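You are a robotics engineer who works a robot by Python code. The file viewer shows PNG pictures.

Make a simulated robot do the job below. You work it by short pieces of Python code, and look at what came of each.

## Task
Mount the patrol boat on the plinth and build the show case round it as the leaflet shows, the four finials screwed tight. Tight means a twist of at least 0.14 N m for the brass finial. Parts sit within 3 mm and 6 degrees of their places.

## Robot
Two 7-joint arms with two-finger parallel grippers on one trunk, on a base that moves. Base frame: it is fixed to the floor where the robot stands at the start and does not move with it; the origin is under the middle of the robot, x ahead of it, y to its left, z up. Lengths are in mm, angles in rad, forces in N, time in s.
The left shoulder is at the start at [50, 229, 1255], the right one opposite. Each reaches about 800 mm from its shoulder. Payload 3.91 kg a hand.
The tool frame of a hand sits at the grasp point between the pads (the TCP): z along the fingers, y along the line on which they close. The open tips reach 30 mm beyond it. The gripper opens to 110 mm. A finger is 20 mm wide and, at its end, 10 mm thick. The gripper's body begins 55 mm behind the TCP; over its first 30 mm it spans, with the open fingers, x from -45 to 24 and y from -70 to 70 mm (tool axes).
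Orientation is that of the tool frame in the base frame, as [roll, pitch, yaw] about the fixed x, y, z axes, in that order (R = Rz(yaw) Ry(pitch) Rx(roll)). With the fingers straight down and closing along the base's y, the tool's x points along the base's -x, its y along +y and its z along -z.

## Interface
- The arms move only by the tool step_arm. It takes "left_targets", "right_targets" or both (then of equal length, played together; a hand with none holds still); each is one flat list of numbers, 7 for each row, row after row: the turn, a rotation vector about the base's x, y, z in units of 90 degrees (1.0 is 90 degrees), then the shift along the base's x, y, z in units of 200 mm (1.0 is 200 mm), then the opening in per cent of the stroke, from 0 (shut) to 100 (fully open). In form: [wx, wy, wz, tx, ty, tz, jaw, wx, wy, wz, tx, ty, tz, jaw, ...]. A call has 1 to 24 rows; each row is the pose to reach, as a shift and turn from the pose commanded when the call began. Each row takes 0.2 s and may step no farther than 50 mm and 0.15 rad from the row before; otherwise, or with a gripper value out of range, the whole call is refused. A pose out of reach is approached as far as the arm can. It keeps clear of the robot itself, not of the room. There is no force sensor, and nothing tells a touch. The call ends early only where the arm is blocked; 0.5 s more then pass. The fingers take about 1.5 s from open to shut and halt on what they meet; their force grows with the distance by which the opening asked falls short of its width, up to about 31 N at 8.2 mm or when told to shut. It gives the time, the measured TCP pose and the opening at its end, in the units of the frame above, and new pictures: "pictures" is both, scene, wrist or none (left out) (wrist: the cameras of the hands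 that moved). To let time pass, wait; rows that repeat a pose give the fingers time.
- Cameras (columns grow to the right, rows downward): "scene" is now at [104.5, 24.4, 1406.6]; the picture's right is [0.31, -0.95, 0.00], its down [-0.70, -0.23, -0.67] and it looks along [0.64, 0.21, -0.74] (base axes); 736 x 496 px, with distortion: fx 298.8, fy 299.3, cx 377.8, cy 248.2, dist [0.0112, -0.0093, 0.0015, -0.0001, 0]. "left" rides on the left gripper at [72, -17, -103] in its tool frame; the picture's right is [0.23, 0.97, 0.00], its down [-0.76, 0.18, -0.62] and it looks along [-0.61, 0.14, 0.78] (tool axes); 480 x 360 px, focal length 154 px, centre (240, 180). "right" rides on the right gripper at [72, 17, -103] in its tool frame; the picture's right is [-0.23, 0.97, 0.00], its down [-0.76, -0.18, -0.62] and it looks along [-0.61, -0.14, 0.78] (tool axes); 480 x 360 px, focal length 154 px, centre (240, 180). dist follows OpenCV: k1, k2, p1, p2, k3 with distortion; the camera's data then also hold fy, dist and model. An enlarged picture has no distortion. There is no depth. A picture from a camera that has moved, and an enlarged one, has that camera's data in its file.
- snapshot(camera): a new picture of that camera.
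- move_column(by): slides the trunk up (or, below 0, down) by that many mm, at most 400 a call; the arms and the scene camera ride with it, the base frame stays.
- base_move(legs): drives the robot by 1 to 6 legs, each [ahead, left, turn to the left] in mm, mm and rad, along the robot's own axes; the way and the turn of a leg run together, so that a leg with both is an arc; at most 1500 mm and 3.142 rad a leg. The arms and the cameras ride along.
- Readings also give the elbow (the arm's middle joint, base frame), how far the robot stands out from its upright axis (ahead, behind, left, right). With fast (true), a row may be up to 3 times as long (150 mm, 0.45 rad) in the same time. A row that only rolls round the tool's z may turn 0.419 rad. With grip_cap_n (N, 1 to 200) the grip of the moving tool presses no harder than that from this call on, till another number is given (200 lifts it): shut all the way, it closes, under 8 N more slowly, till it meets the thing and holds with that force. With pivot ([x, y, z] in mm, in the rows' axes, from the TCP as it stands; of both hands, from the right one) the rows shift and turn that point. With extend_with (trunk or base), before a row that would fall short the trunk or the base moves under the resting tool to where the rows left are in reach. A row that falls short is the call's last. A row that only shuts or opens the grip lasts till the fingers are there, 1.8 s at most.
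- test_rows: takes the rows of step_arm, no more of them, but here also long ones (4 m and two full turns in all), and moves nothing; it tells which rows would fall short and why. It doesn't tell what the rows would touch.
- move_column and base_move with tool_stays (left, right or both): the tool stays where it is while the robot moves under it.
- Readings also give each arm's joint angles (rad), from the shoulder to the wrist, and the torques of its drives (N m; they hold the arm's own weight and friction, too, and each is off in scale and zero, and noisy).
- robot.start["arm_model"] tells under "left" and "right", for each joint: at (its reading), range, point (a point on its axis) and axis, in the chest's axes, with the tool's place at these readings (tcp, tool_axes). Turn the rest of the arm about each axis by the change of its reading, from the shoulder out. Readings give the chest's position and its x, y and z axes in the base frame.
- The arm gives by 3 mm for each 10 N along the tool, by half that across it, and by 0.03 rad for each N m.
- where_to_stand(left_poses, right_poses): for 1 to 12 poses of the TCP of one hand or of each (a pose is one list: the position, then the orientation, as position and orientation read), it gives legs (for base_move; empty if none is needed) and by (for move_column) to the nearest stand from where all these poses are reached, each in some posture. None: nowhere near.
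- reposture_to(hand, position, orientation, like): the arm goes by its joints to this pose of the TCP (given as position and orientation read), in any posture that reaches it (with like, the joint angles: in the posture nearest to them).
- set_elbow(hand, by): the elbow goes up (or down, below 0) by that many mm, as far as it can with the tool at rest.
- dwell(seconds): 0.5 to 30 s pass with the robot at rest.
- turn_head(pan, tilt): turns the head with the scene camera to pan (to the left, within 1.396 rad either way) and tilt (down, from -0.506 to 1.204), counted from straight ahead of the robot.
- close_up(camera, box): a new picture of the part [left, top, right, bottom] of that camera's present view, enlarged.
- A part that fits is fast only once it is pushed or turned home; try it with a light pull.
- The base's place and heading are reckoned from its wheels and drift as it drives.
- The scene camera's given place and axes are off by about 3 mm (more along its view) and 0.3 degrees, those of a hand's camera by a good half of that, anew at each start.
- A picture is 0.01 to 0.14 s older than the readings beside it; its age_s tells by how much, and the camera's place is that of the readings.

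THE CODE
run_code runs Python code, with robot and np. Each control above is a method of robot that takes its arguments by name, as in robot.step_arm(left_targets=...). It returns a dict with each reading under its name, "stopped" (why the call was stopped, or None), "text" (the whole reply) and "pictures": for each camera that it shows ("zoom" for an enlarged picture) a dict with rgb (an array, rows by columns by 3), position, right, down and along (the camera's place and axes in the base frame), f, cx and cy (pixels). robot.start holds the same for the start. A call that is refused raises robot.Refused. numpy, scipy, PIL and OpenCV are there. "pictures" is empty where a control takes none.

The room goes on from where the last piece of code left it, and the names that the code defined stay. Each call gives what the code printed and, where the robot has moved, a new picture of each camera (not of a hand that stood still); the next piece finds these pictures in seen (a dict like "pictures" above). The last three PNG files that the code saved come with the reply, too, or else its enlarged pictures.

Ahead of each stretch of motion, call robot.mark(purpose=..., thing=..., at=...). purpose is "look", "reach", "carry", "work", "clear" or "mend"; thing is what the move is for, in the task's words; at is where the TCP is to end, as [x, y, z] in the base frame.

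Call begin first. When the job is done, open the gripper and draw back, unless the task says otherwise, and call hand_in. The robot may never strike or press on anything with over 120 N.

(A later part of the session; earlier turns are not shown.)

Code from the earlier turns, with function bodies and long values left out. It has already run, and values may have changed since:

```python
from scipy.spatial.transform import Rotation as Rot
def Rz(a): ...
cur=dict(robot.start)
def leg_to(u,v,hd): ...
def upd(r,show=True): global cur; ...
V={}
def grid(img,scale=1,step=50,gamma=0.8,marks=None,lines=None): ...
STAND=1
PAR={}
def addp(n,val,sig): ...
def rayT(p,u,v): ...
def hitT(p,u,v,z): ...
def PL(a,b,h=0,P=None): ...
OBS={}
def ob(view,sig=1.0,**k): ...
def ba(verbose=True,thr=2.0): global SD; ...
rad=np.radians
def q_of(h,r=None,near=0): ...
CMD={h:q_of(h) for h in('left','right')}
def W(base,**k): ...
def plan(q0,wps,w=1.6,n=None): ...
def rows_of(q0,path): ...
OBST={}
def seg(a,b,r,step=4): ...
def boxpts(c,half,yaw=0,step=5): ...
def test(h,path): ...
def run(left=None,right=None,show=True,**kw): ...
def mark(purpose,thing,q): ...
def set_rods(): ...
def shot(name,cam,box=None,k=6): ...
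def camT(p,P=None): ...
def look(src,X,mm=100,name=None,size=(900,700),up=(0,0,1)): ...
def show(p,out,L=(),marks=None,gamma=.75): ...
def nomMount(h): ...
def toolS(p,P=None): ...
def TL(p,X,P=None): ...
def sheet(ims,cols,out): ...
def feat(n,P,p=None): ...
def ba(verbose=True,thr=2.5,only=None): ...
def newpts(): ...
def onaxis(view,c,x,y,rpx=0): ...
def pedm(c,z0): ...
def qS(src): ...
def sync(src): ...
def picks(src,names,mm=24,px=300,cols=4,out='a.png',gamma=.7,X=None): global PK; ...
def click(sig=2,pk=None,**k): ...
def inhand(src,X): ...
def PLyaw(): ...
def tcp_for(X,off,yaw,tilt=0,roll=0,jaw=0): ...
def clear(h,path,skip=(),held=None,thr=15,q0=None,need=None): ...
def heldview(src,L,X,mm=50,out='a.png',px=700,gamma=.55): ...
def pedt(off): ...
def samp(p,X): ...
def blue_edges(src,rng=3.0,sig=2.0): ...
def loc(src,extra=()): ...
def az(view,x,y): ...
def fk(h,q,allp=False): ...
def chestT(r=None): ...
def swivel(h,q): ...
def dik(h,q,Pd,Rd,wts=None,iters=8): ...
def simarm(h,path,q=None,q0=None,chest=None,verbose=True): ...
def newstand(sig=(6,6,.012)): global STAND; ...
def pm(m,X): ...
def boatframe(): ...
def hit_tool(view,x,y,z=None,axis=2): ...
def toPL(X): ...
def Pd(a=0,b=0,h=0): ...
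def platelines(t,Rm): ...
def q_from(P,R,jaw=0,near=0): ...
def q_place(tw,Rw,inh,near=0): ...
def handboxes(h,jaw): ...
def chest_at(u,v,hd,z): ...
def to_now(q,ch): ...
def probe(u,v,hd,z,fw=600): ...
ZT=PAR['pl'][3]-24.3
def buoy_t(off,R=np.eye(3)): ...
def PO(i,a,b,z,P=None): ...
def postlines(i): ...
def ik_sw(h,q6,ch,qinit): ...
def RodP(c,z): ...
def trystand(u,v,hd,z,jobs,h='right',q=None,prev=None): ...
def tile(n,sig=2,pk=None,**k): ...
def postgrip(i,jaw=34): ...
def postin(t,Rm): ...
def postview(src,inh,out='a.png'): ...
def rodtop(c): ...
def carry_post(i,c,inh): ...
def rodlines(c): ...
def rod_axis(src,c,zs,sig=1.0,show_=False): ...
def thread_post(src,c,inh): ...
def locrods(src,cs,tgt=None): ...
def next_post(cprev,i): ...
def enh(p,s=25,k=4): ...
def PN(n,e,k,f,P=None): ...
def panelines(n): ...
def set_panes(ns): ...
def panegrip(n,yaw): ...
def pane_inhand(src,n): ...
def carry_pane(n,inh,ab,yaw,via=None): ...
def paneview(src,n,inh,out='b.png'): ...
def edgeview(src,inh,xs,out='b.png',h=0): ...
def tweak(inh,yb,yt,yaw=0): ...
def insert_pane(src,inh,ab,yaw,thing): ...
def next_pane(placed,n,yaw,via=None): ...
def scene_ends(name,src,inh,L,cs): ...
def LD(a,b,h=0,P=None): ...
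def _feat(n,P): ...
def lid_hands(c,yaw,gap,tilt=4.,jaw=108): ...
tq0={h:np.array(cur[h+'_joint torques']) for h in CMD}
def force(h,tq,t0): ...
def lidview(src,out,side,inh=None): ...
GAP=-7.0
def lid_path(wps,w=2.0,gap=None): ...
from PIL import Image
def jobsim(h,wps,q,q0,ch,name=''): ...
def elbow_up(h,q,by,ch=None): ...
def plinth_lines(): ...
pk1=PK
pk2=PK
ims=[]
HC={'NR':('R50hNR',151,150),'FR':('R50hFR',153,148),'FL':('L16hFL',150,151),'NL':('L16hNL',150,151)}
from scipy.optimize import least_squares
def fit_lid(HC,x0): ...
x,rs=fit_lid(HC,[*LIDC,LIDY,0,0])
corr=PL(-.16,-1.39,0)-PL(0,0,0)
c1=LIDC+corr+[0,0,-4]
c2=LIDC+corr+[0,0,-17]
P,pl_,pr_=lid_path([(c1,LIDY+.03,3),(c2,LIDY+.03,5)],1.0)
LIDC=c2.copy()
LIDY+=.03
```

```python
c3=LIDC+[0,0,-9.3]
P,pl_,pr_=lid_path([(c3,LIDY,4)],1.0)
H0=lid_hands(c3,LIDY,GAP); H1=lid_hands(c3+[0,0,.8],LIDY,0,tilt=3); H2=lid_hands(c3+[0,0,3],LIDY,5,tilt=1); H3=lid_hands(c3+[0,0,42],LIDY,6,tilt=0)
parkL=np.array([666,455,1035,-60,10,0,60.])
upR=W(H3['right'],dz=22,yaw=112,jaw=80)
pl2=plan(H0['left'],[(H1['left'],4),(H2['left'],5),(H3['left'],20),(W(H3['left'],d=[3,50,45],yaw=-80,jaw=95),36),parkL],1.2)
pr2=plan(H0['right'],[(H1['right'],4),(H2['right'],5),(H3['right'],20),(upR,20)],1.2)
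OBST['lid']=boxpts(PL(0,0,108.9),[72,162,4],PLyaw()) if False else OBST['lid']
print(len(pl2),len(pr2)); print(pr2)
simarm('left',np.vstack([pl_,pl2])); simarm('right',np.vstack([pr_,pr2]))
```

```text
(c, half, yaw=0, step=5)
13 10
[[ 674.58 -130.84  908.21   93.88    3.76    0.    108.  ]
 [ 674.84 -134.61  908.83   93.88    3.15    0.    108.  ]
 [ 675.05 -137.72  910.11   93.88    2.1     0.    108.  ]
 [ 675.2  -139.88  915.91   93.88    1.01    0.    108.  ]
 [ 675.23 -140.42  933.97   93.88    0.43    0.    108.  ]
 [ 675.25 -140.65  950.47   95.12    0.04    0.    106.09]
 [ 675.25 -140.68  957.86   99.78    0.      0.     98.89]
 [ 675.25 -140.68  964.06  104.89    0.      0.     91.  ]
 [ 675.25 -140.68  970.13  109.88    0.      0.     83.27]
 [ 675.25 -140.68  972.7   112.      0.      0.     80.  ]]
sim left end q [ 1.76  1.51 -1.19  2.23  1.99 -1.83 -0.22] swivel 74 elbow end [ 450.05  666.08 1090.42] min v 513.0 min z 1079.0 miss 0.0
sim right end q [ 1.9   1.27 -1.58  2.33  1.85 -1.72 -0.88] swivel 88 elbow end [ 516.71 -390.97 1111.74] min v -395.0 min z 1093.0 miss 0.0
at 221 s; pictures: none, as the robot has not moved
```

```python
r=run(left=pl_,right=pr_); LIDC=c3.copy()
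mark('clear','lid',upR)
r=run(left=pl2,right=pr2); print(cur['stands out'])
OBST['lid']=boxpts(PL(0,0,108.9),[72,162,4],rad(PLyaw()))
shot('R52','right'); shot('S10','scene',[190,120,560,400])
a=look('S10',PL(0,-60,90),330,'S10a',(1200,800)); 
def lidlines(h0=104.9):
    return [np.array([PL(a,b,h) for a,b in[(-72,-162),(72,-162),(72,162),(-72,162),(-72,-162)]]) for h in(h0,h0+8)]
show(a,'a.png',gamma=.6)
o,R=toolS('R52'); p=look('R52',PL(0,-150,100),200,'R52a',(1200,700),up=-R[:,2]); show(p,'b.png',gamma=.6)
```

```text
left t 222.0 at [650.86 209.03 908.9  -86.06   2.29  -0.03 106.  ] err [-1.08  6.39  0.94  0.05 -1.71 -0.03] 
   q [1.585, 0.6, -1.496, 2.337, 1.63, -1.583, 0.241] tq [10.36, -5.29, 9.04, -1.61, -1.13, 5.08, -0.15] elbow [ 682.64  516.18 1080.8 ] chest z 1076.6
right t 222.0 at [ 676.38 -135.08  907.6    93.97    2.64    0.15  107.3 ] err [ 1.9  -5.87 -0.36  0.09 -1.36  0.15] 
   q [1.761, 1.306, -1.689, 2.363, 1.681, -1.543, -0.588] tq [7.46, -6.42, 5.2, 4.29, 4.24, 3.98, 0.0] elbow [ 511.12 -394.14 1092.6 ] chest z 1076.6
left t 225.1 at [ 665.92  455.97 1036.7   -59.77   10.03   -0.09   60.  ] err [-0.08  0.97  1.7   0.23  0.03 -0.09] 
   q [1.719, 1.513, -1.148, 2.232, 1.995, -1.836, -0.218] tq [4.38, -0.83, 4.69, -0.89, -0.07, 0.18, -0.11] elbow [ 449.98  664.06 1087.4 ] chest z 1076.3
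right t 225.1 at [ 674.32 -139.31  974.4   111.56    0.4     0.03   80.3 ] err [-0.93  1.37  1.7  -0.44  0.4   0.03] 
   q [1.866, 1.271, -1.546, 2.323, 1.852, -1.728, -0.873] tq [8.02, -1.59, 4.3, -1.58, -0.25, -0.05, -0.19] elbow [ 519.24 -391.04 1109.5 ] chest z 1076.3
[373.0, 295.0, 601.0, 580.0]
R52 shot 20.7 s 921.1 1440.0 1080.0
S10 shot 25.4 s 1792.8000000000002 2358.0 1638.0
at 225 s; pictures: scene, right, left, a.png, b.png
```

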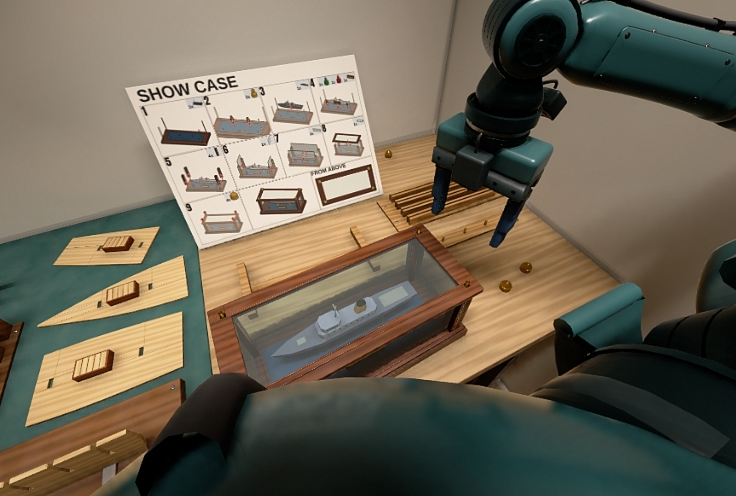

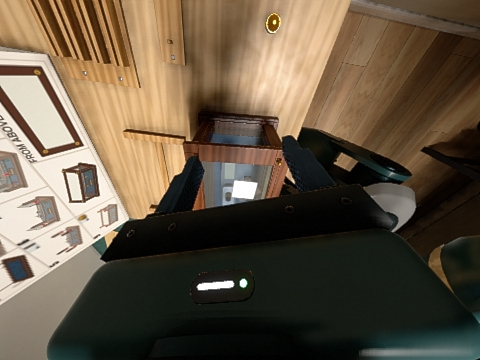

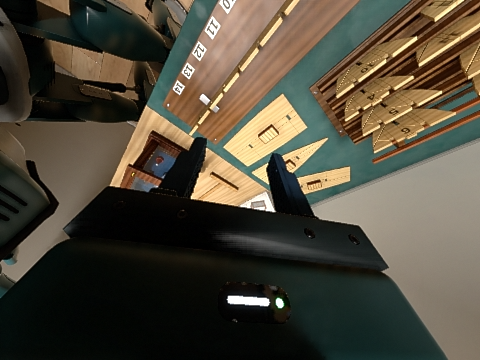

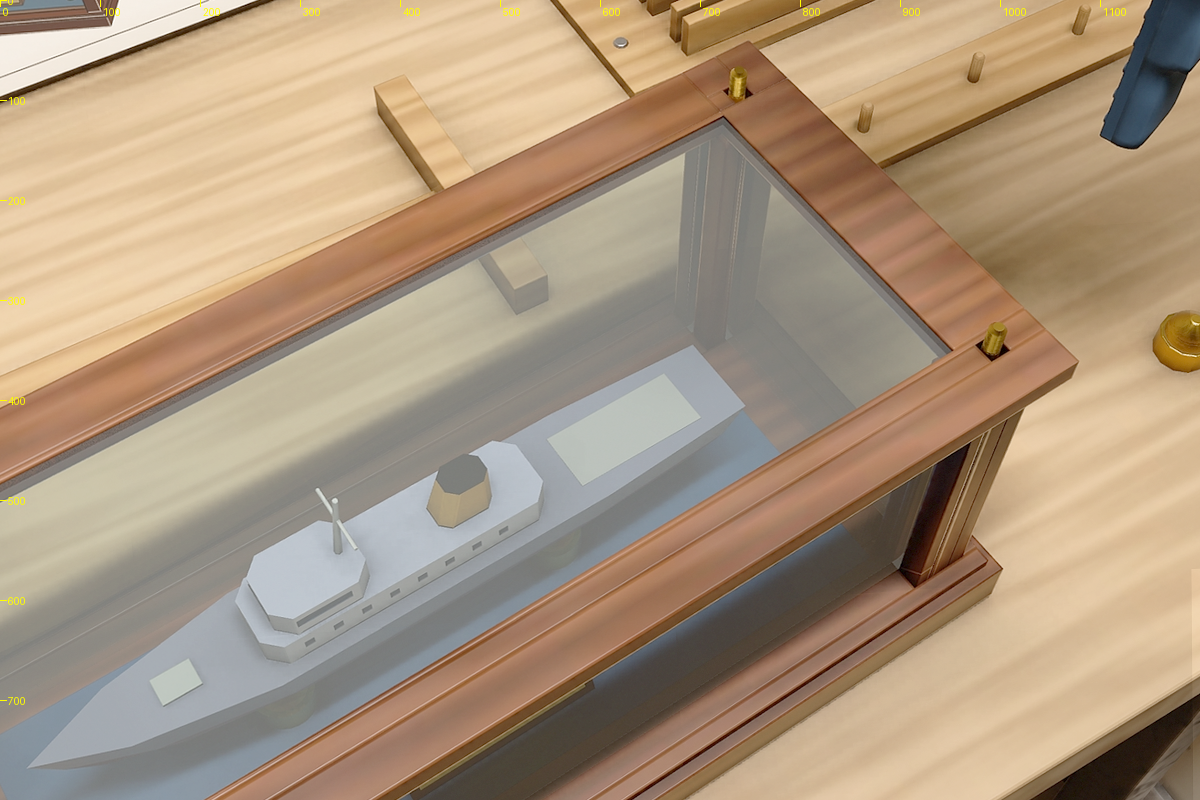

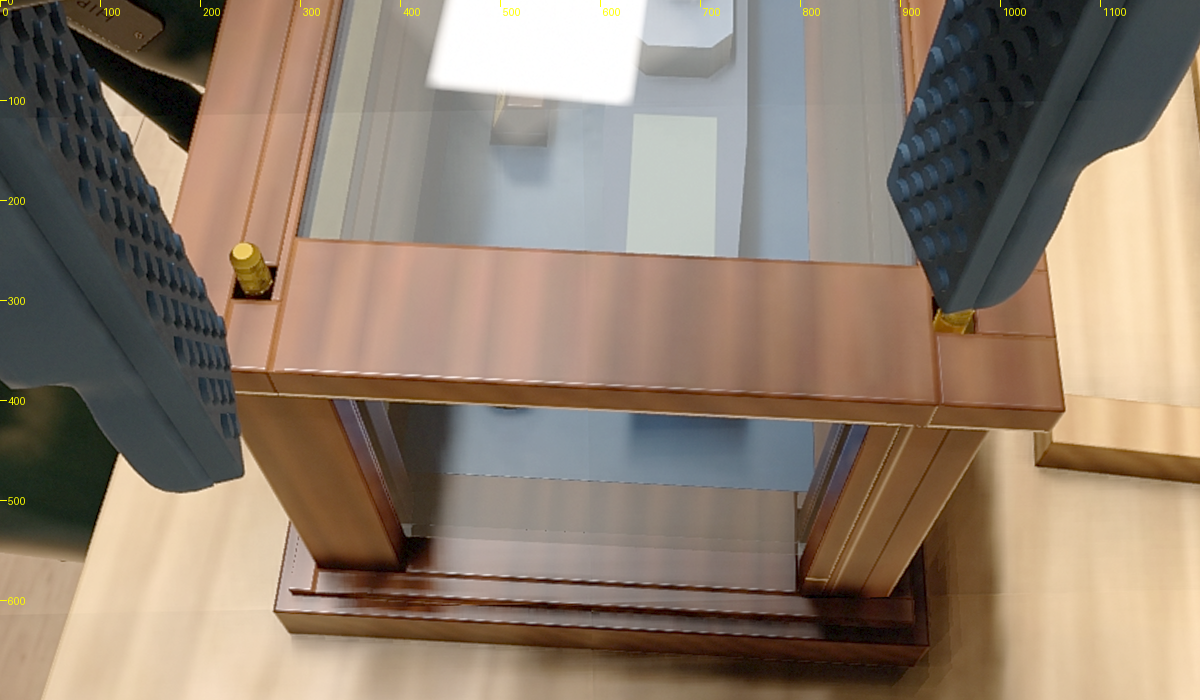

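```python
ims=[]
for c in('NR','FR','FL'):
    T=rodtop(c); p=look('S10',T-[0,0,4],24,'S10'+c,(400,400)); ims.append(grid(p['rgb'],1,50,.6))
T=rodtop('NR'); p=look('R52',T-[0,0,4],24,'R52NR',(400,400)); ims.append(grid(p['rgb'],1,50,.6))
for s,n in(('S10','fin1'),('S10','fin2'),('R52','fin1'),('S9','fin1')):
    X=feat(n,PAR); p=look(s,X-[0,0,10],36,s+n,(400,400)); ims.append(grid(p['rgb'],1,50,.6))
sheet(ims,4,'a.png')
print([ (k[0], round(float(np.linalg.norm(camT(V[k[0]])[0]-feat('fin1',PAR)))), camT(V[k[0]])[0].round()) for k in OBS if k[1]=='fin1'])
```

```text
[('s1c', 780, array([ 376.,  118., 1407.])), ('r1b', 387, array([ 719.,  -37., 1087.])), ('zb', 862, array([ 105.,  -19., 1407.])), ('zl2', 483, array([ 525.,   62., 1121.])), ('R2a', 212, array([ 617., -252.,  988.])), ('R3_fin1', 121, array([ 615., -255.,  895.])), ('R6_fin1', 250, array([ 594., -131.,  989.])), ('R10_fin1', 203, array([ 695., -396.,  916.])), ('S4_fin1', 725, array([ 401.,  274., 1207.])), ('R20_fin1', 296, array([ 696., -213., 1065.])), ('R32_fin1', 369, array([ 658.,  -90., 1107.])), ('R34_fin1', 381, array([ 906., -164., 1038.])), ('S6_fin1', 607, array([ 464.,   97., 1237.])), ('R35_fin1', 349, array([ 914., -163.,  977.])), ('R38_fin1', 317, array([ 887., -284.,  980.])), ('R39_fin1', 387, array([ 600.,  -94., 1126.])), ('R41_fin1', 351, array([ 908., -370.,  979.]))]
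at 225 s; pictures: a.png
```

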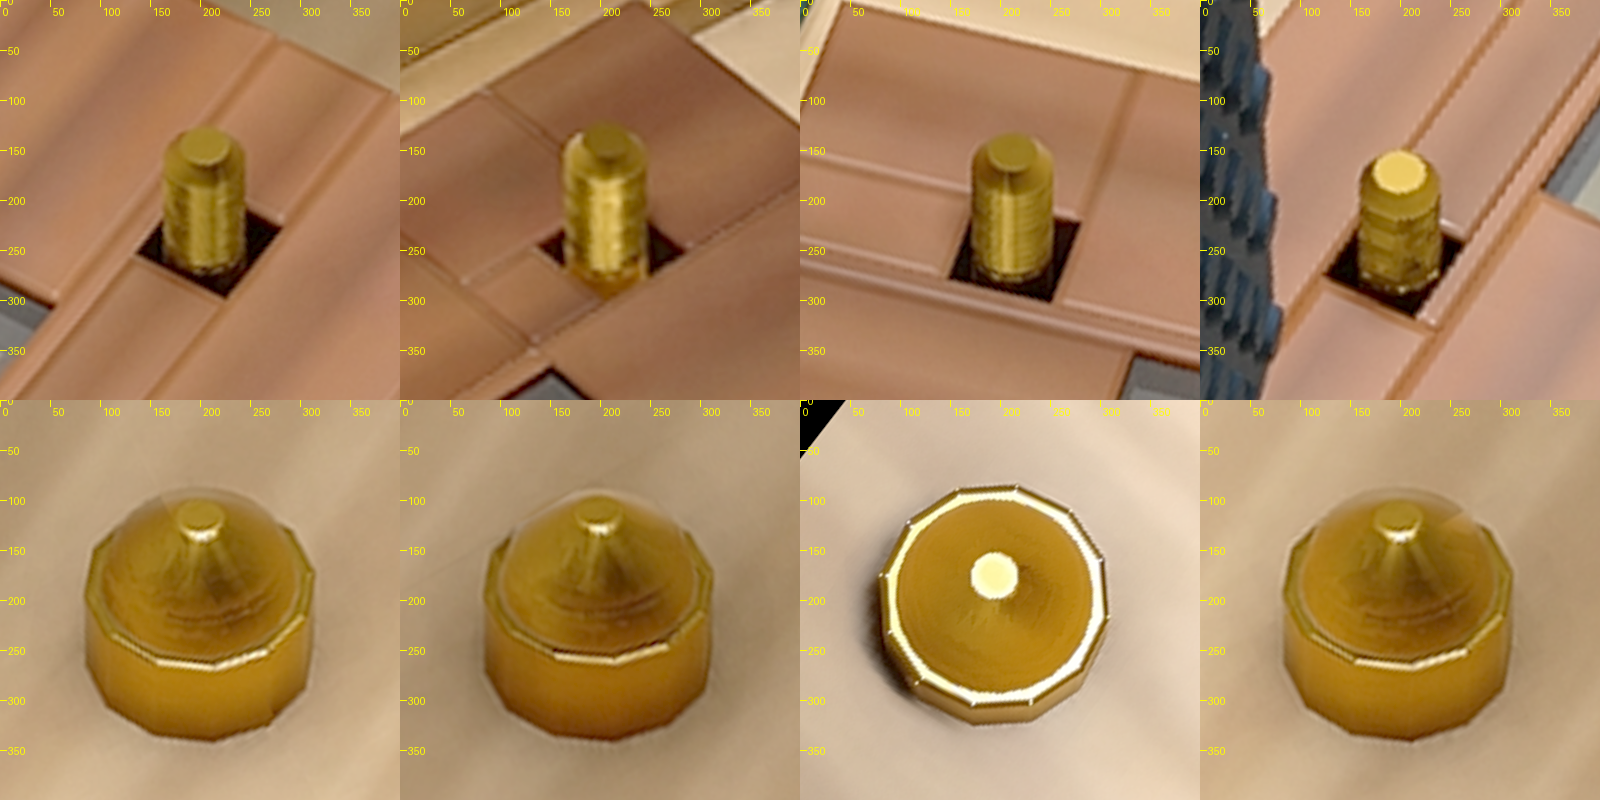

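```python
cs=[(1017,487),(1071,510),(1102,561),(1107,617),(1082,672),(1031,702),(972,705),(918,683),(888,632),(881,575),(909,523),(957,491)]
X=np.array([hitT('R52fin1',x-800,y-400,ZT+9.7) for x,y in cs]); c=X.mean(0); a=np.arctan2(*(X-c)[:,1::-1].T)
def flat_angle(a): return (np.degrees(np.angle(np.exp(12j*np.array(a)).mean())/12)+15)%30
FLAT={'fin1':flat_angle(a)}; print('fin1',c,np.linalg.norm(X-c,axis=1).mean(),FLAT)
for n,(pts,ox) in {'fin1':([(108,635),(157,663),(214,668),(268,653),(303,615),(313,572)],0),'fin2':([(506,628),(554,656),(612,660),(668,645),(703,608),(712,563)],400)}.items():
    X=np.array([hitT('S10'+n,x-ox,y-400,ZT+9.7) for x,y in pts]); d=np.diff(X,axis=0); print(n,(np.degrees(np.arctan2(d[:,1],d[:,0]))%30).round(1),np.linalg.norm(d,axis=1))
leg=leg_to(285,170,0); print(leg)
mark('reach','finial',np.array([644,-257,791]))
r=upd(robot.base_move(legs=[leg])); newstand(); print(CMD)
```

```text
fin1 [ 644.05 -257.35  768.58] 10.273765012682329 {'fin1': np.float64(18.762272226162494)}
fin1 [20.3 20.4 17.  21.7 16.4] [5.48 5.11 5.13 5.48 5.2 ]
fin2 [15.8 19.5 15.7 21.  16.5] [5.57 5.19 5.34 5.66 5.83]
[-81.02481914553634, 40.99919449809654, 0.0013509959906051194]
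t 226.4 stopped None
left T [ 583.62  499.05 1036.1 ] rpy [3.14, 0.173, 2.533] w 60.0 q [1.721, 1.511, -1.148, 2.234, 1.993, -1.836, -0.215] elbT [ 368.31  708.37 1088.9 ]
right T [594.94 -96.96 972.6 ] rpy [3.141, 0.005, -0.762] w 80.3 q [1.866, 1.271, -1.546, 2.323, 1.852, -1.73, -0.873] elbT [ 440.71 -347.83 1108.7 ]
base T [282.32 167.91] -0.19 chest z 1077.0
{'left': array([ 583.99,  499.2 , 1036.1 ,  -59.59,    9.91,    0.09,   60.  ]), 'right': array([594.03, -96.83, 972.6 , 111.62,   0.29,   0.03,  80.  ])}
at 226 s; pictures: scene, right, left
```

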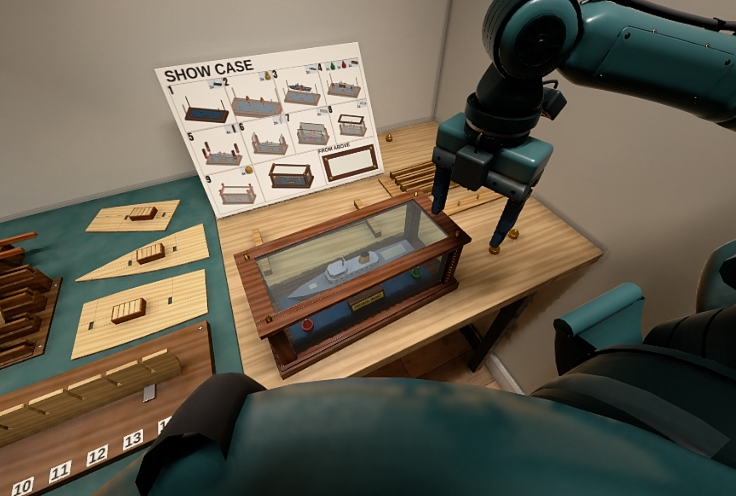

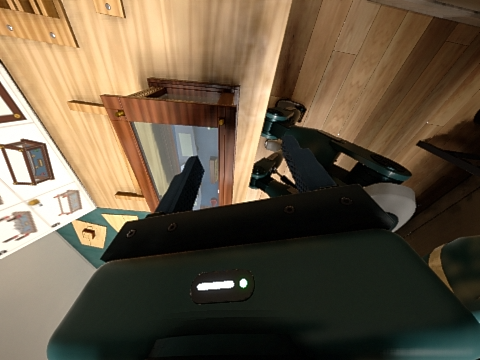

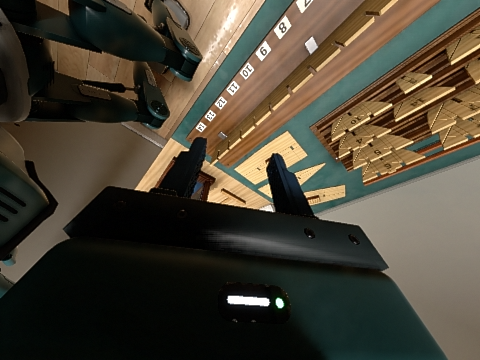

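```python
print(PAR['lid'],PAR['lidD'])
shot('S11','scene',[215,110,540,400]); shot('R53','right',[40,0,360,240])
```

```text
[841.5   59.31   0.   782.76] [ 71.91 162.01  56.04 146.11  50.92 137.11   7.59   3.5 ]
S11 shot 27.1 s 1792.8000000000002 2358.0 1638.0
R53 shot 11.0 s 921.1 1440.0 1080.0
at 226 s; pictures: 1821_zoom.png, 1822_zoom.png, 1823_zoom.png
```

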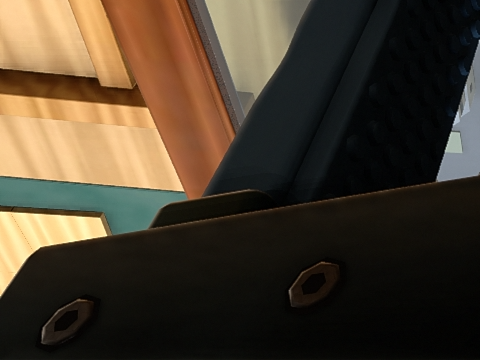

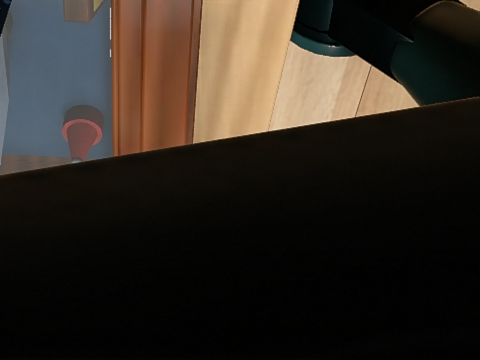

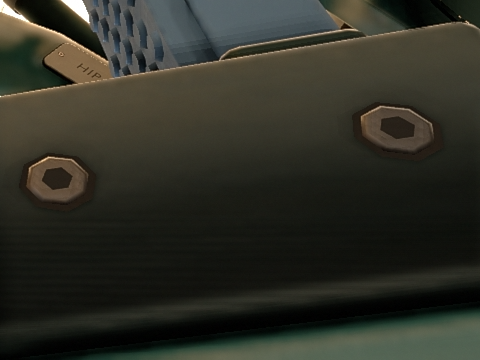

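```python
_feat6=_feat
def _feat(n,P):
    if n[0]=='E' and len(n)==4:
        d=P['lidD']; q=P['lid2']; sa=1 if n[2]=='F' else -1; sb=1 if n[3]=='L' else -1; a,b,h={'o':(d[0],d[1],0),'h':(d[2],d[3],0),'i':(d[4],d[5],0),'u':(d[0],d[1],-d[6])}[n[1]]
        x=Rz(q[2])@np.array([sa*a,sb*b,h])+[q[0],q[1],q[3]]; return PL(*x,P=P)
    return _feat6(n,P)
addp('lid2',[0,0,0,111],[.6,.6,.004,2])
picks('S11',['rodNL','rodFL','rodNR','EoNL','EoFL','EoNR','cornNL','cornNR','rball','gball','fin1','fin2'],36,260,6,'a.png'); pk1=PK
picks('R53',['rodNR','rodFR','EoNR','EoFR','EiNR','EiFR','cornNR','cornFR','gball','rball'],26,260,5,'b.png'); pk2=PK
picks('S10',['rodNR','rodFR','rodFL','EoNR','EoFR','EoFL','EiFR','cornNR','fin1','fin2'],26,260,5,'c.png'); pk3=PK
```

```text
at 226 s; pictures: a.png, b.png, c.png
```

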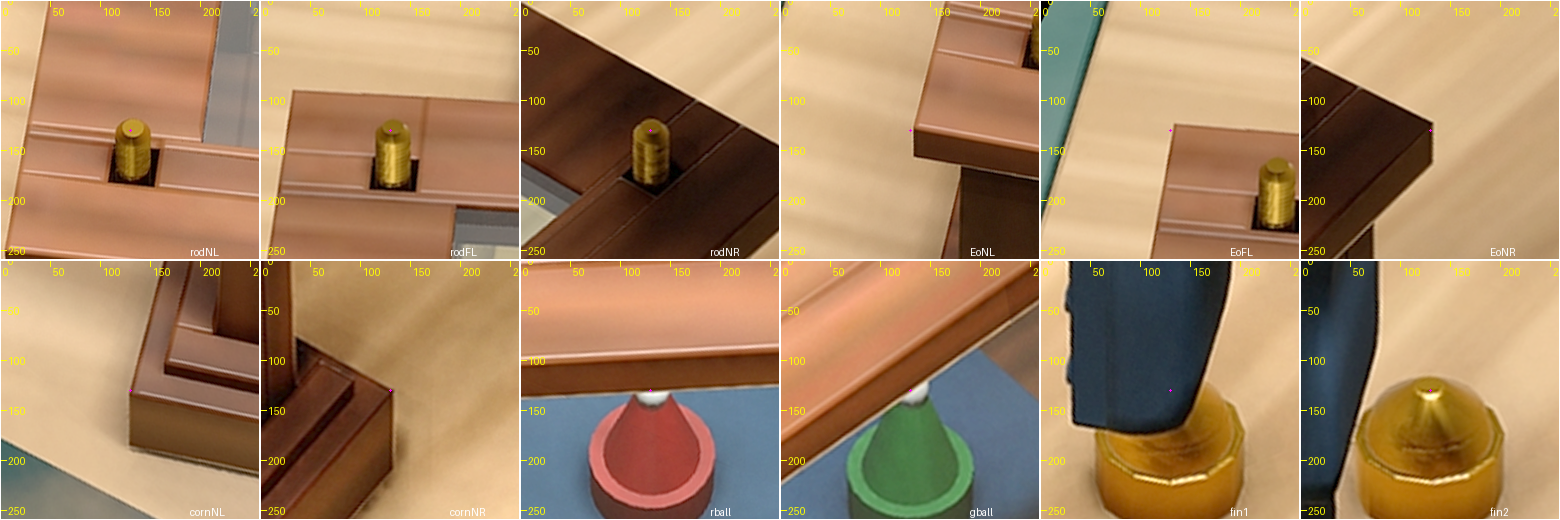

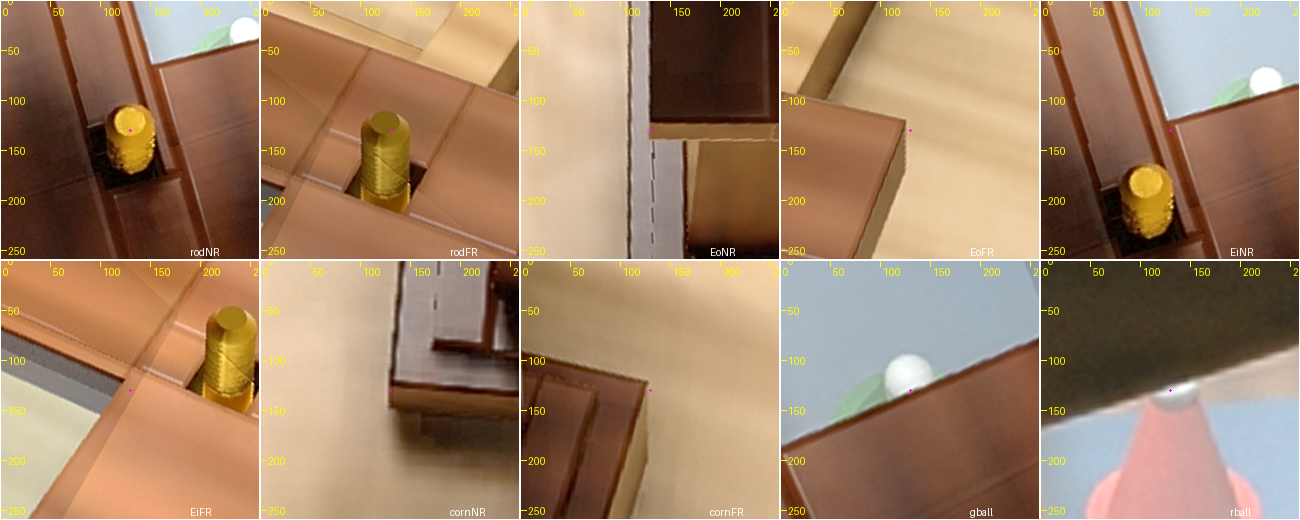

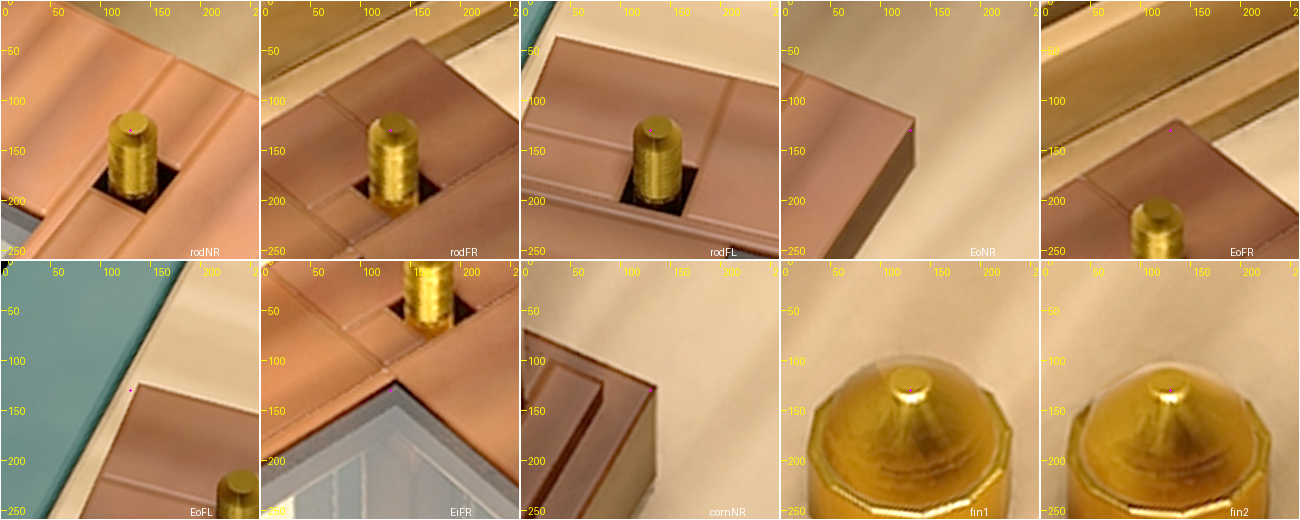

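```python
click(1.8,pk1,rodNL=(134,128),rodFL=(393.5,127.5),rodNR=(652,125.5),EoNL=(914,128),EoFL=(1174,123),EoNR=(1433,123),cornNL=(130,393),cornNR=(393,390),fin2=(1430,386))
click(2,pk2,rodNR=(129.5,121.5),rodFR=(385.5,122),EoNR=(650,122),EoFR=(906,120),EiNR=(1169,121),EiFR=(128,379),cornNR=(389,383),cornFR=(648,381),gball=(909,379))
click(2,pk3,rodNR=(133,124),rodFR=(393,123),rodFL=(658,126),EoNR=(915,118),EoFR=(1177,119),EoFL=(138,383),EiFR=(395,380),cornNR=(656,387),fin1=(911,381),fin2=(1169,381))
ob('R52a',2,rodNR=(245,252),EoFR=(1064,411),EiNR=(298,238)); ob('R52fin1',2.5,fin1=(194,176))
ks=['lid2','st%d'%STAND]+['sh_%s_%s'%V[s]['shot'] for s in('S10','S11','R52','R53')]+['pt_fin1','pt_fin2']
ba(only=ks); 
for k in ks: print(k,PAR[k],SD[k])
ZLID=PL(0,0,PAR['lid2'][3])[2]; print('lid top',ZLID,'rod top',rodtop('NR')[2])
sync('R53')
```

```text
res S10_cornNR cornNR [-4.14 -4.02]
lid2 [ -0.01  -0.15  -0.   111.59] [0.14 0.09 0.   0.17]
st8 [-0.44  0.11 -0.  ] [0.58 0.58 0.  ]
sh_scene_225.1 [-0.2   0.37 -0.41  0.    0.    0.  ] [0.35 0.37 0.3  0.   0.   0.  ]
sh_scene_226.4 [-0.27  0.5  -0.67 -0.   -0.   -0.  ] [0.55 0.57 0.36 0.   0.   0.  ]
sh_right_225.1 [-0.31  0.04  0.61  0.    0.    0.  ] [0.41 0.4  0.33 0.   0.   0.  ]
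sh_right_226.4 [ 0.27 -0.5  -0.93 -0.    0.    0.  ] [0.55 0.57 0.26 0.   0.   0.  ]
pt_fin1 [ 643.84 -256.88  777.69] [0.06 0.06 0.1 ]
pt_fin2 [ 660.36 -323.19  777.76] [0.09 0.1  0.12]
lid top 894.7377306043446 rod top 904.0935754794198
sync right seen [594.23 -97.32 972.81 111.8    0.35  -0.01  80.  ] minus cmd [ 0.21 -0.49  0.21  0.19  0.07 -0.04]
at 226 s; pictures: none, as the robot has not moved
```

```python
F1=feat('fin1',PAR); g=np.array([F1[0],F1[1],ZT+34,168.8,0,0,34.])
path=plan(CMD['right'],[np.array([625,-200,960,135,0,0,55.]),np.array([F1[0],F1[1],880,160,0,0,38.]),(W(g,dz=28),34),(g,14)],1.6)
print(len(path)); clear('right',path,skip=('fin1',),need=5); simarm('right',path)
mark('reach','finial',g)
r=run(right=path); print(cur['stands out'])
shot('R54','right',[80,0,400,240])
o,R=toolS('R54'); p=look('R54',F1-[0,0,10],70,'R54a',(800,700),up=-R[:,2]); show(p,'a.png',gamma=.6)
```

```text
12
clearance right 12 rows {}
sim right end q [ 1.52  1.48 -1.83  1.93  1.46 -1.28 -2.49] swivel 100 elbow end [ 376.92 -364.57 1069.7 ] min v -366.0 min z 1070.0 miss 0.0
right t 229.3 at [ 642.94 -256.42  793.    168.49   -0.11    0.15   33.7 ] err [-0.89  0.46  0.12 -0.31 -0.11  0.15] 
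   q [1.431, 1.485, -1.731, 1.927, 1.447, -1.293, -2.482] tq [8.02, 3.58, 5.06, 0.84, -0.22, -0.02, -0.2] elbow [ 376.12 -364.23 1069.2 ] chest z 1076.9
[458.0, 295.0, 601.0, 596.0]
R54 shot 9.8 s 921.1 1440.0 1080.0
at 229 s; pictures: scene, right, a.png
```

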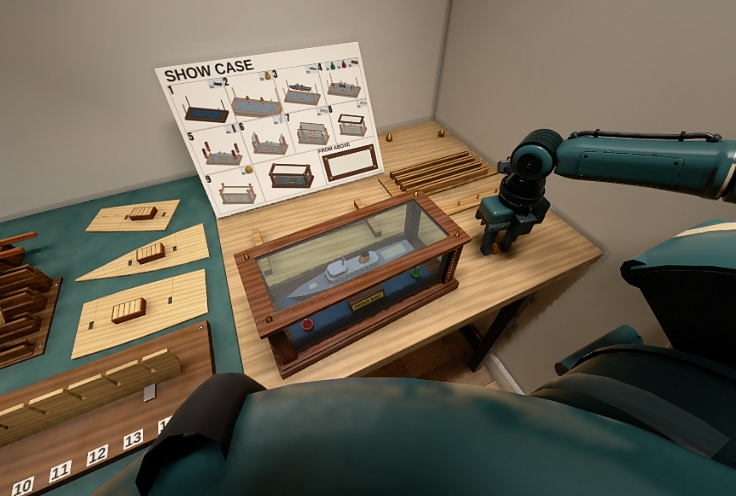

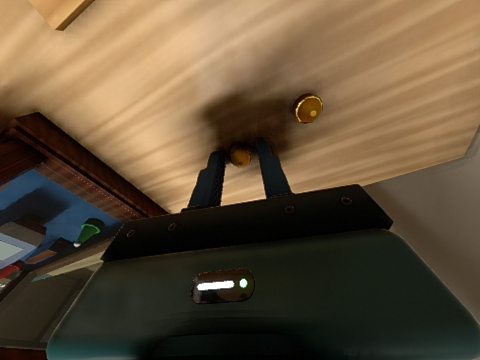

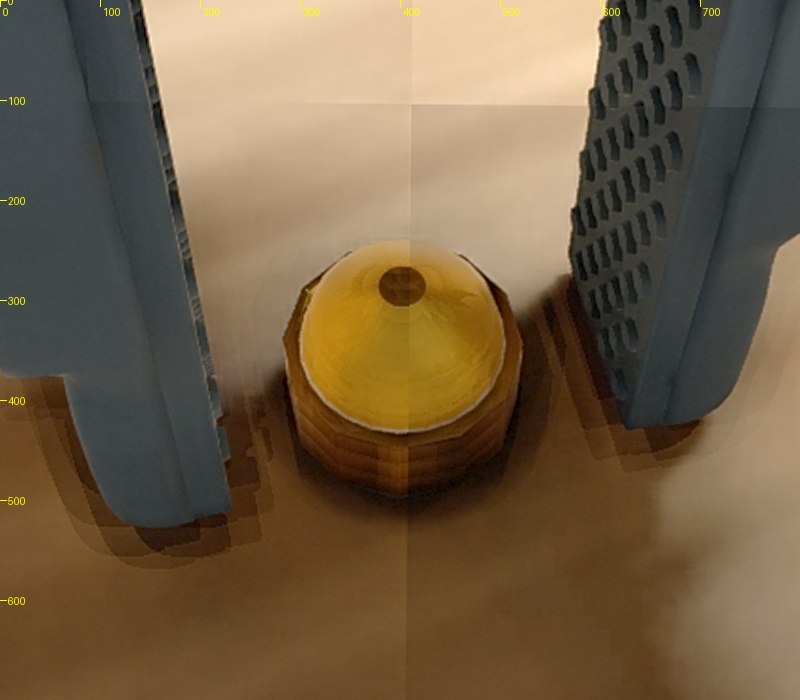

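```python
ob('R54a',2,fin1=(402,286))
picks('R54',['fin2','gball','cornFR','cornNR'],30,360,4,'a.png'); pk1=PK
blue_edges('R54')
```

```text
R54 blue edges {'R': 9}
at 229 s; pictures: a.png
```

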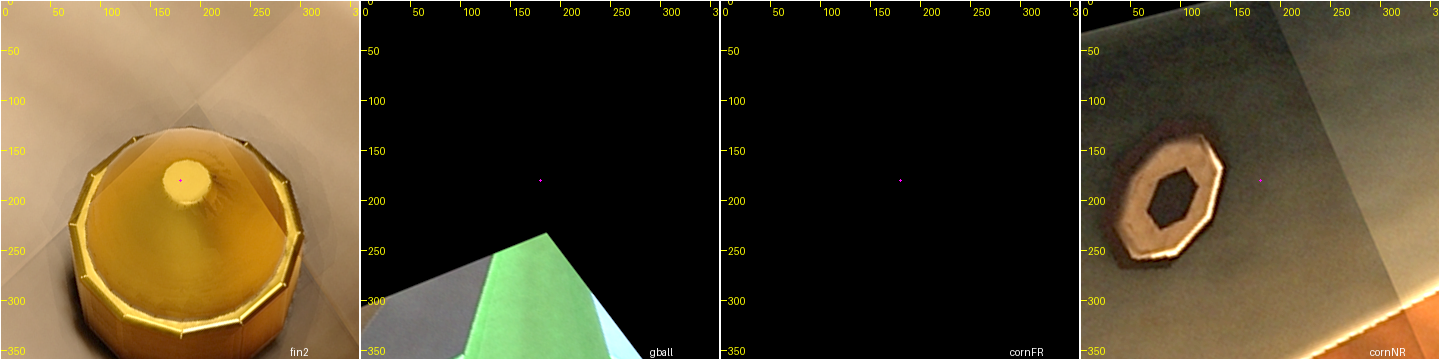

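```python
click(2,pk1,fin2=(187,182)); loc('R54'); sync('R54'); print(inhand('R54',F1))
cs=[(69,224),(80,279),(122,321),(181,337),(243,324),(287,287),(303,233),(288,181),(248,142),(134,137),(90,173)]
X=np.array([hitT('R54_fin2',x,y,ZT+9.5) for x,y in cs]); c=feat('fin2',PAR); FLAT['fin2']=flat_angle(np.arctan2(*(X-c)[:,1::-1].T)); print(FLAT,(X-c).mean(0))
g=np.array([F1[0],F1[1],ZT+31.6,168.8,0,0,27.]); print(g-CMD['right'])
r=run(right=[g,W(g,jaw=0)],grip_cap_n=200); print(cur['right_width'])
T=rodtop('NR'); hov=np.array([T[0],T[1],T[2]+23+31.6,213,0,0,0.])
path=plan(CMD['right'],[(W(g,dz=20,jaw=0),20),np.array([640,-235,905,182,0,0,0.]),np.array([628,-175,962,198,0,0,0.]),(hov,22)],1.8)
clear('right',path,skip=('fin1',),held=([-10,-10,12],[10,10,32]),need=8); simarm('right',path)
mark('carry','finial',W(hov,dz=-25))
r=run(right=path)
shot('R55','right',[0,0,480,240])
o,R=toolS('R55'); p=look('R55',TL('R55',[0,0,40]),80,'R55a',(800,800),up=-R[:,2]); show(p,'a.png',marks=[T],gamma=.6)
```

```text
shot corr [ 0.66 -0.31  0.66] [ 1.32  0.35 -0.03] sd [0.25 0.28 0.28]
sync right seen [ 644.35 -256.4   792.88  168.64   -0.17    0.22   34.  ] minus cmd [ 0.51  0.48  0.   -0.16 -0.17  0.22]
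[-0.45  0.52 15.19]
{'fin1': np.float64(18.762272226162494), 'fin2': np.float64(18.09696997668091)} [ 0.62  0.34 -9.39]
[-0.51 -0.48 -2.4   0.16  0.17 -0.22 -7.  ]
right t 230.0 at [ 643.55 -255.82  792.2   168.95    0.34    0.09   19.5 ] err [-0.29  1.06  1.72  0.15  0.34  0.09] 
   q [1.428, 1.48, -1.733, 1.918, 1.454, -1.295, -2.496] tq [6.82, 2.58, 4.8, 0.81, -0.15, -0.06, -0.21] elbow [ 378.55 -363.47 1066.1 ] chest z 1077.0
19.5
clearance right 11 rows {}
sim right end q [ 1.72  1.27 -1.47  2.25  1.77 -1.74 -2.72] swivel 86 elbow end [ 439.44 -347.98 1095.81] min v -365.0 min z 1068.0 miss 0.0
right t 232.7 at [ 614.5  -111.73  959.7   212.78    0.06   -0.49   19.5 ] err [-2.72 -0.35  1.01 -0.22  0.06 -0.49] 
   q [1.812, 1.278, -1.559, 2.25, 1.787, -1.712, -2.728] tq [7.99, -1.09, 4.76, -1.02, -0.2, 0.04, -0.17] elbow [ 440.49 -349.49 1100.6 ] chest z 1075.6
R55 shot 18.0 s 921.1 1440.0 1080.0
at 233 s; pictures: scene, right, a.png
```

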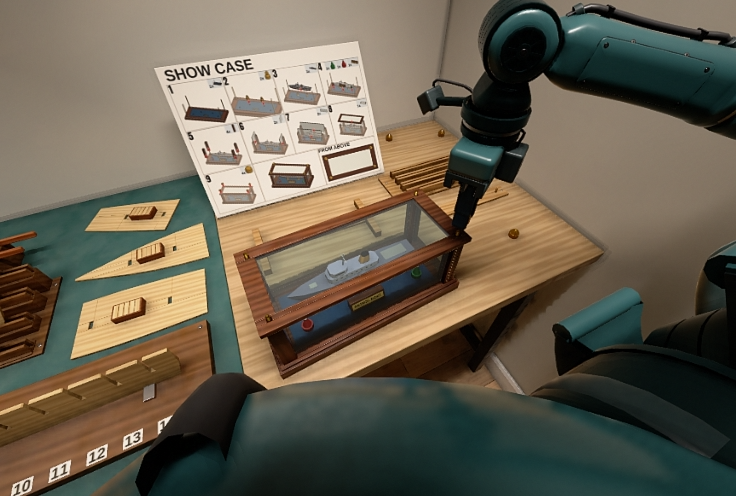

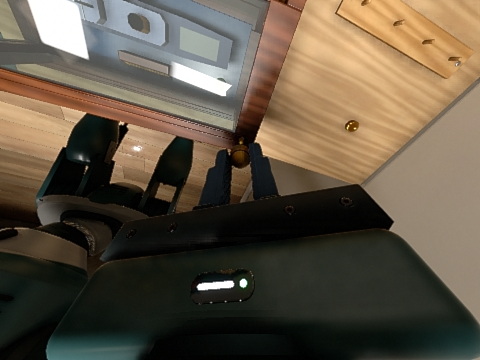

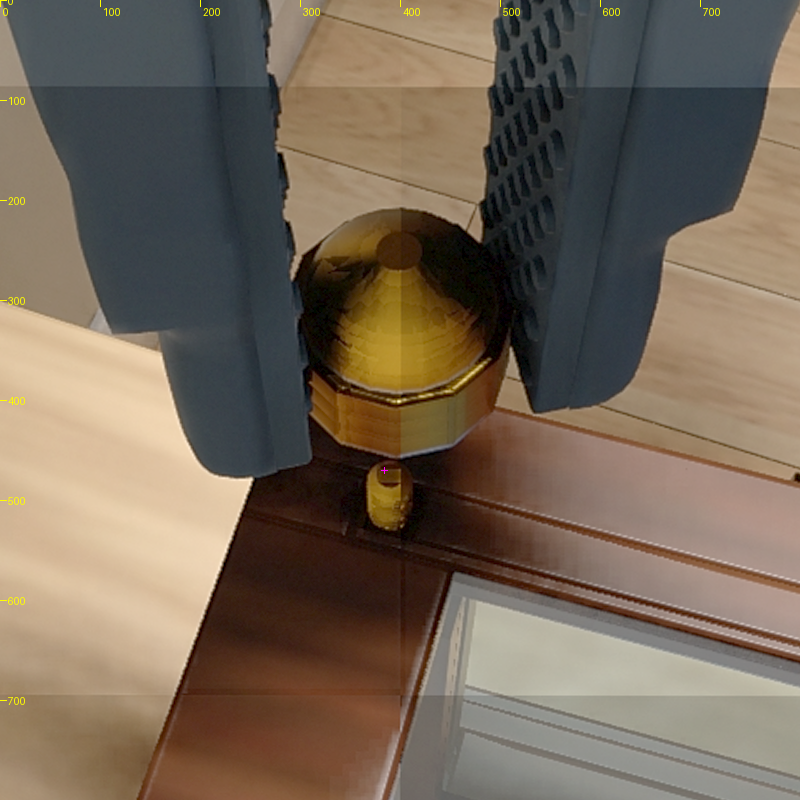

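```python
picks('R55',['rodNR','EiNR','fin2','scr1','scr2','EiNL','rodNL','rodFR'],24,300,4,'a.png'); pk1=PK
blue_edges('R55')
def finlines(x,y,z,rot=0):
    a=rad(15+rot+30*np.arange(13)); L=[np.c_[x+10.3*np.cos(a),y+10.3*np.sin(a),np.full(13,z+dz)] for dz in(9.3,18.8)]
    b=np.linspace(0,2*np.pi,40); L.append(np.c_[x+2.05*np.cos(b),y+2.05*np.sin(b),np.full(40,z)]); return L
ims=[]
for s in('R54','R55'):
    o,R=toolS(s); p=look(s,TL(s,[0,0,23]),30,s+'f',(700,700),up=-R[:,2]); g=p['rgb'].astype(float); g=np.clip(g*min(4,230/np.percentile(g,99)),0,255); ims.append(grid(g,1,50,.6))
sheet(ims,2,'b.png')
```

```text
R55 blue edges {'F': 8, 'R': 7}
at 233 s; pictures: a.png, b.png
```

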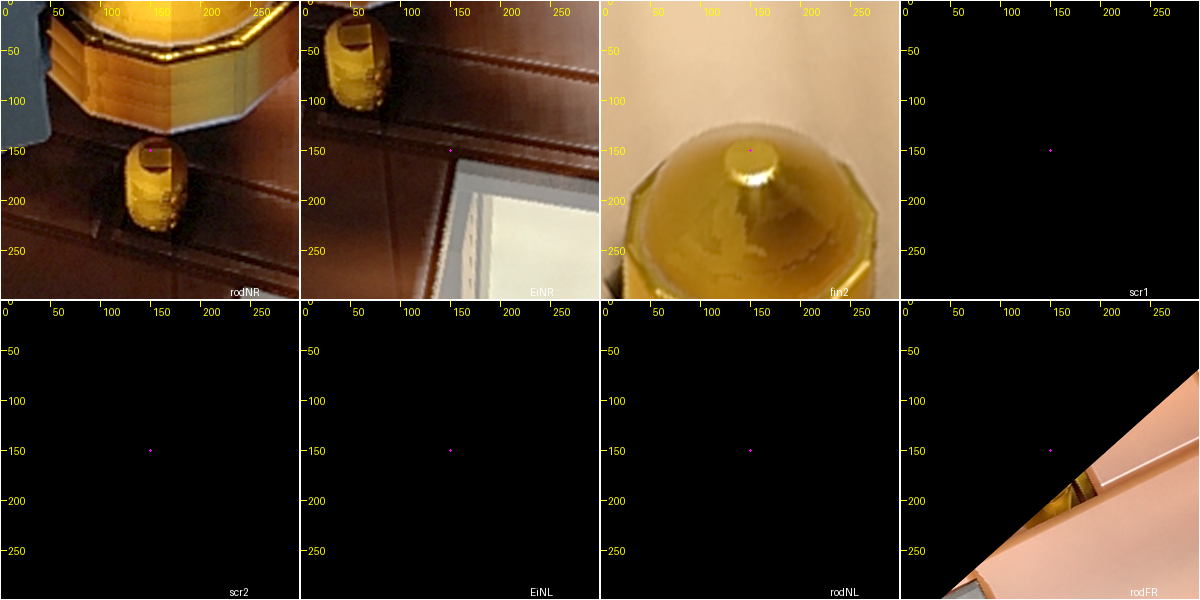

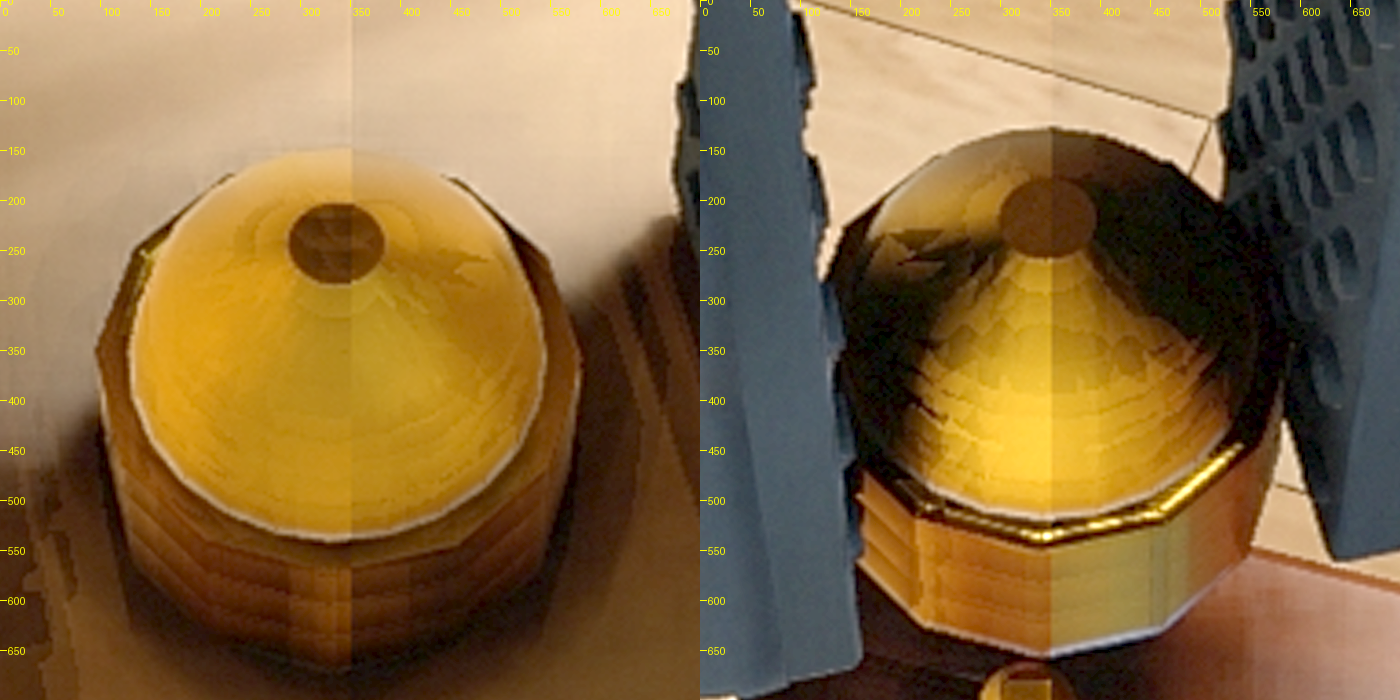

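```python
click(2,pk1,rodNR=(157,157),EiNR=(457,159),fin2=(752,160)); loc('R55'); sync('R55')
for z in(12.8,13.5,14.4): print(hit_tool('R55f',348,218,z))
fh=hit_tool('R55f',348,218,13.5); off=fh+[0,0,18.8]
T=rodtop('NR'); qa=tcp_for(T+[0,0,8],off,213,0,0,0); qb=tcp_for(T+[0,0,-3],off,213,0,0,0); print(qa-CMD['right'])
path=plan(CMD['right'],[(qa,9),(qb,4)],1.0); print(path[:,:3])
tq_free=np.array(cur['right_joint torques'])
r=run(right=path); print(force('right',cur['right_joint torques'],tq0['right']))
shot('R56','right',[80,0,400,240])
o,R=toolS('R56'); p=look('R56',TL('R56',[0,0,30]),60,'R56a',(700,700),up=-R[:,2]); show(p,'a.png',gamma=.6)
s=robot.close_up(camera='scene',box=[425,200,505,254])['pictures']['zoom']['rgb']; Image.fromarray(s).save('b.png')
```

```text
shot corr [-0.2  -0.64  0.27] [-0.47 -0.73  1.43] sd [0.33 0.22 0.28]
sync right seen [ 616.16 -111.1   959.66  213.06    0.11   -0.51    0.  ] minus cmd [-1.07  0.28  0.96  0.06  0.11 -0.51]
[-0.16  0.04 12.8 ]
[-0.6  -0.06 13.5 ]
[-1.17 -0.19 14.4 ]
[  1.61  -0.   -15.26  -0.06  -0.11   0.51   0.  ]
[[ 616.55 -111.1   955.95]
 [ 617.39 -111.1   947.89]
 [ 617.76 -111.1   942.3 ]
 [ 617.76 -111.1   938.67]
 [ 617.76 -111.1   935.05]
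 [ 617.76 -111.1   933.39]]
right t 234.1 at [ 619.04 -110.96  933.2   212.83    0.23    0.21   19.5 ] err [ 1.28  0.14 -0.19 -0.17  0.23  0.21] 
   q [1.751, 1.278, -1.59, 2.267, 1.707, -1.66, -2.724] tq [8.38, 0.4, 4.62, -0.62, -0.32, 0.03, -0.18] elbow [ 436.52 -348.55 1094.2 ] chest z 1075.6
[  5.93   4.12 -16.63]
R56 shot 13.1 s 921.1 1440.0 1080.0
at 234 s; pictures: scene, right, a.png, b.png
```

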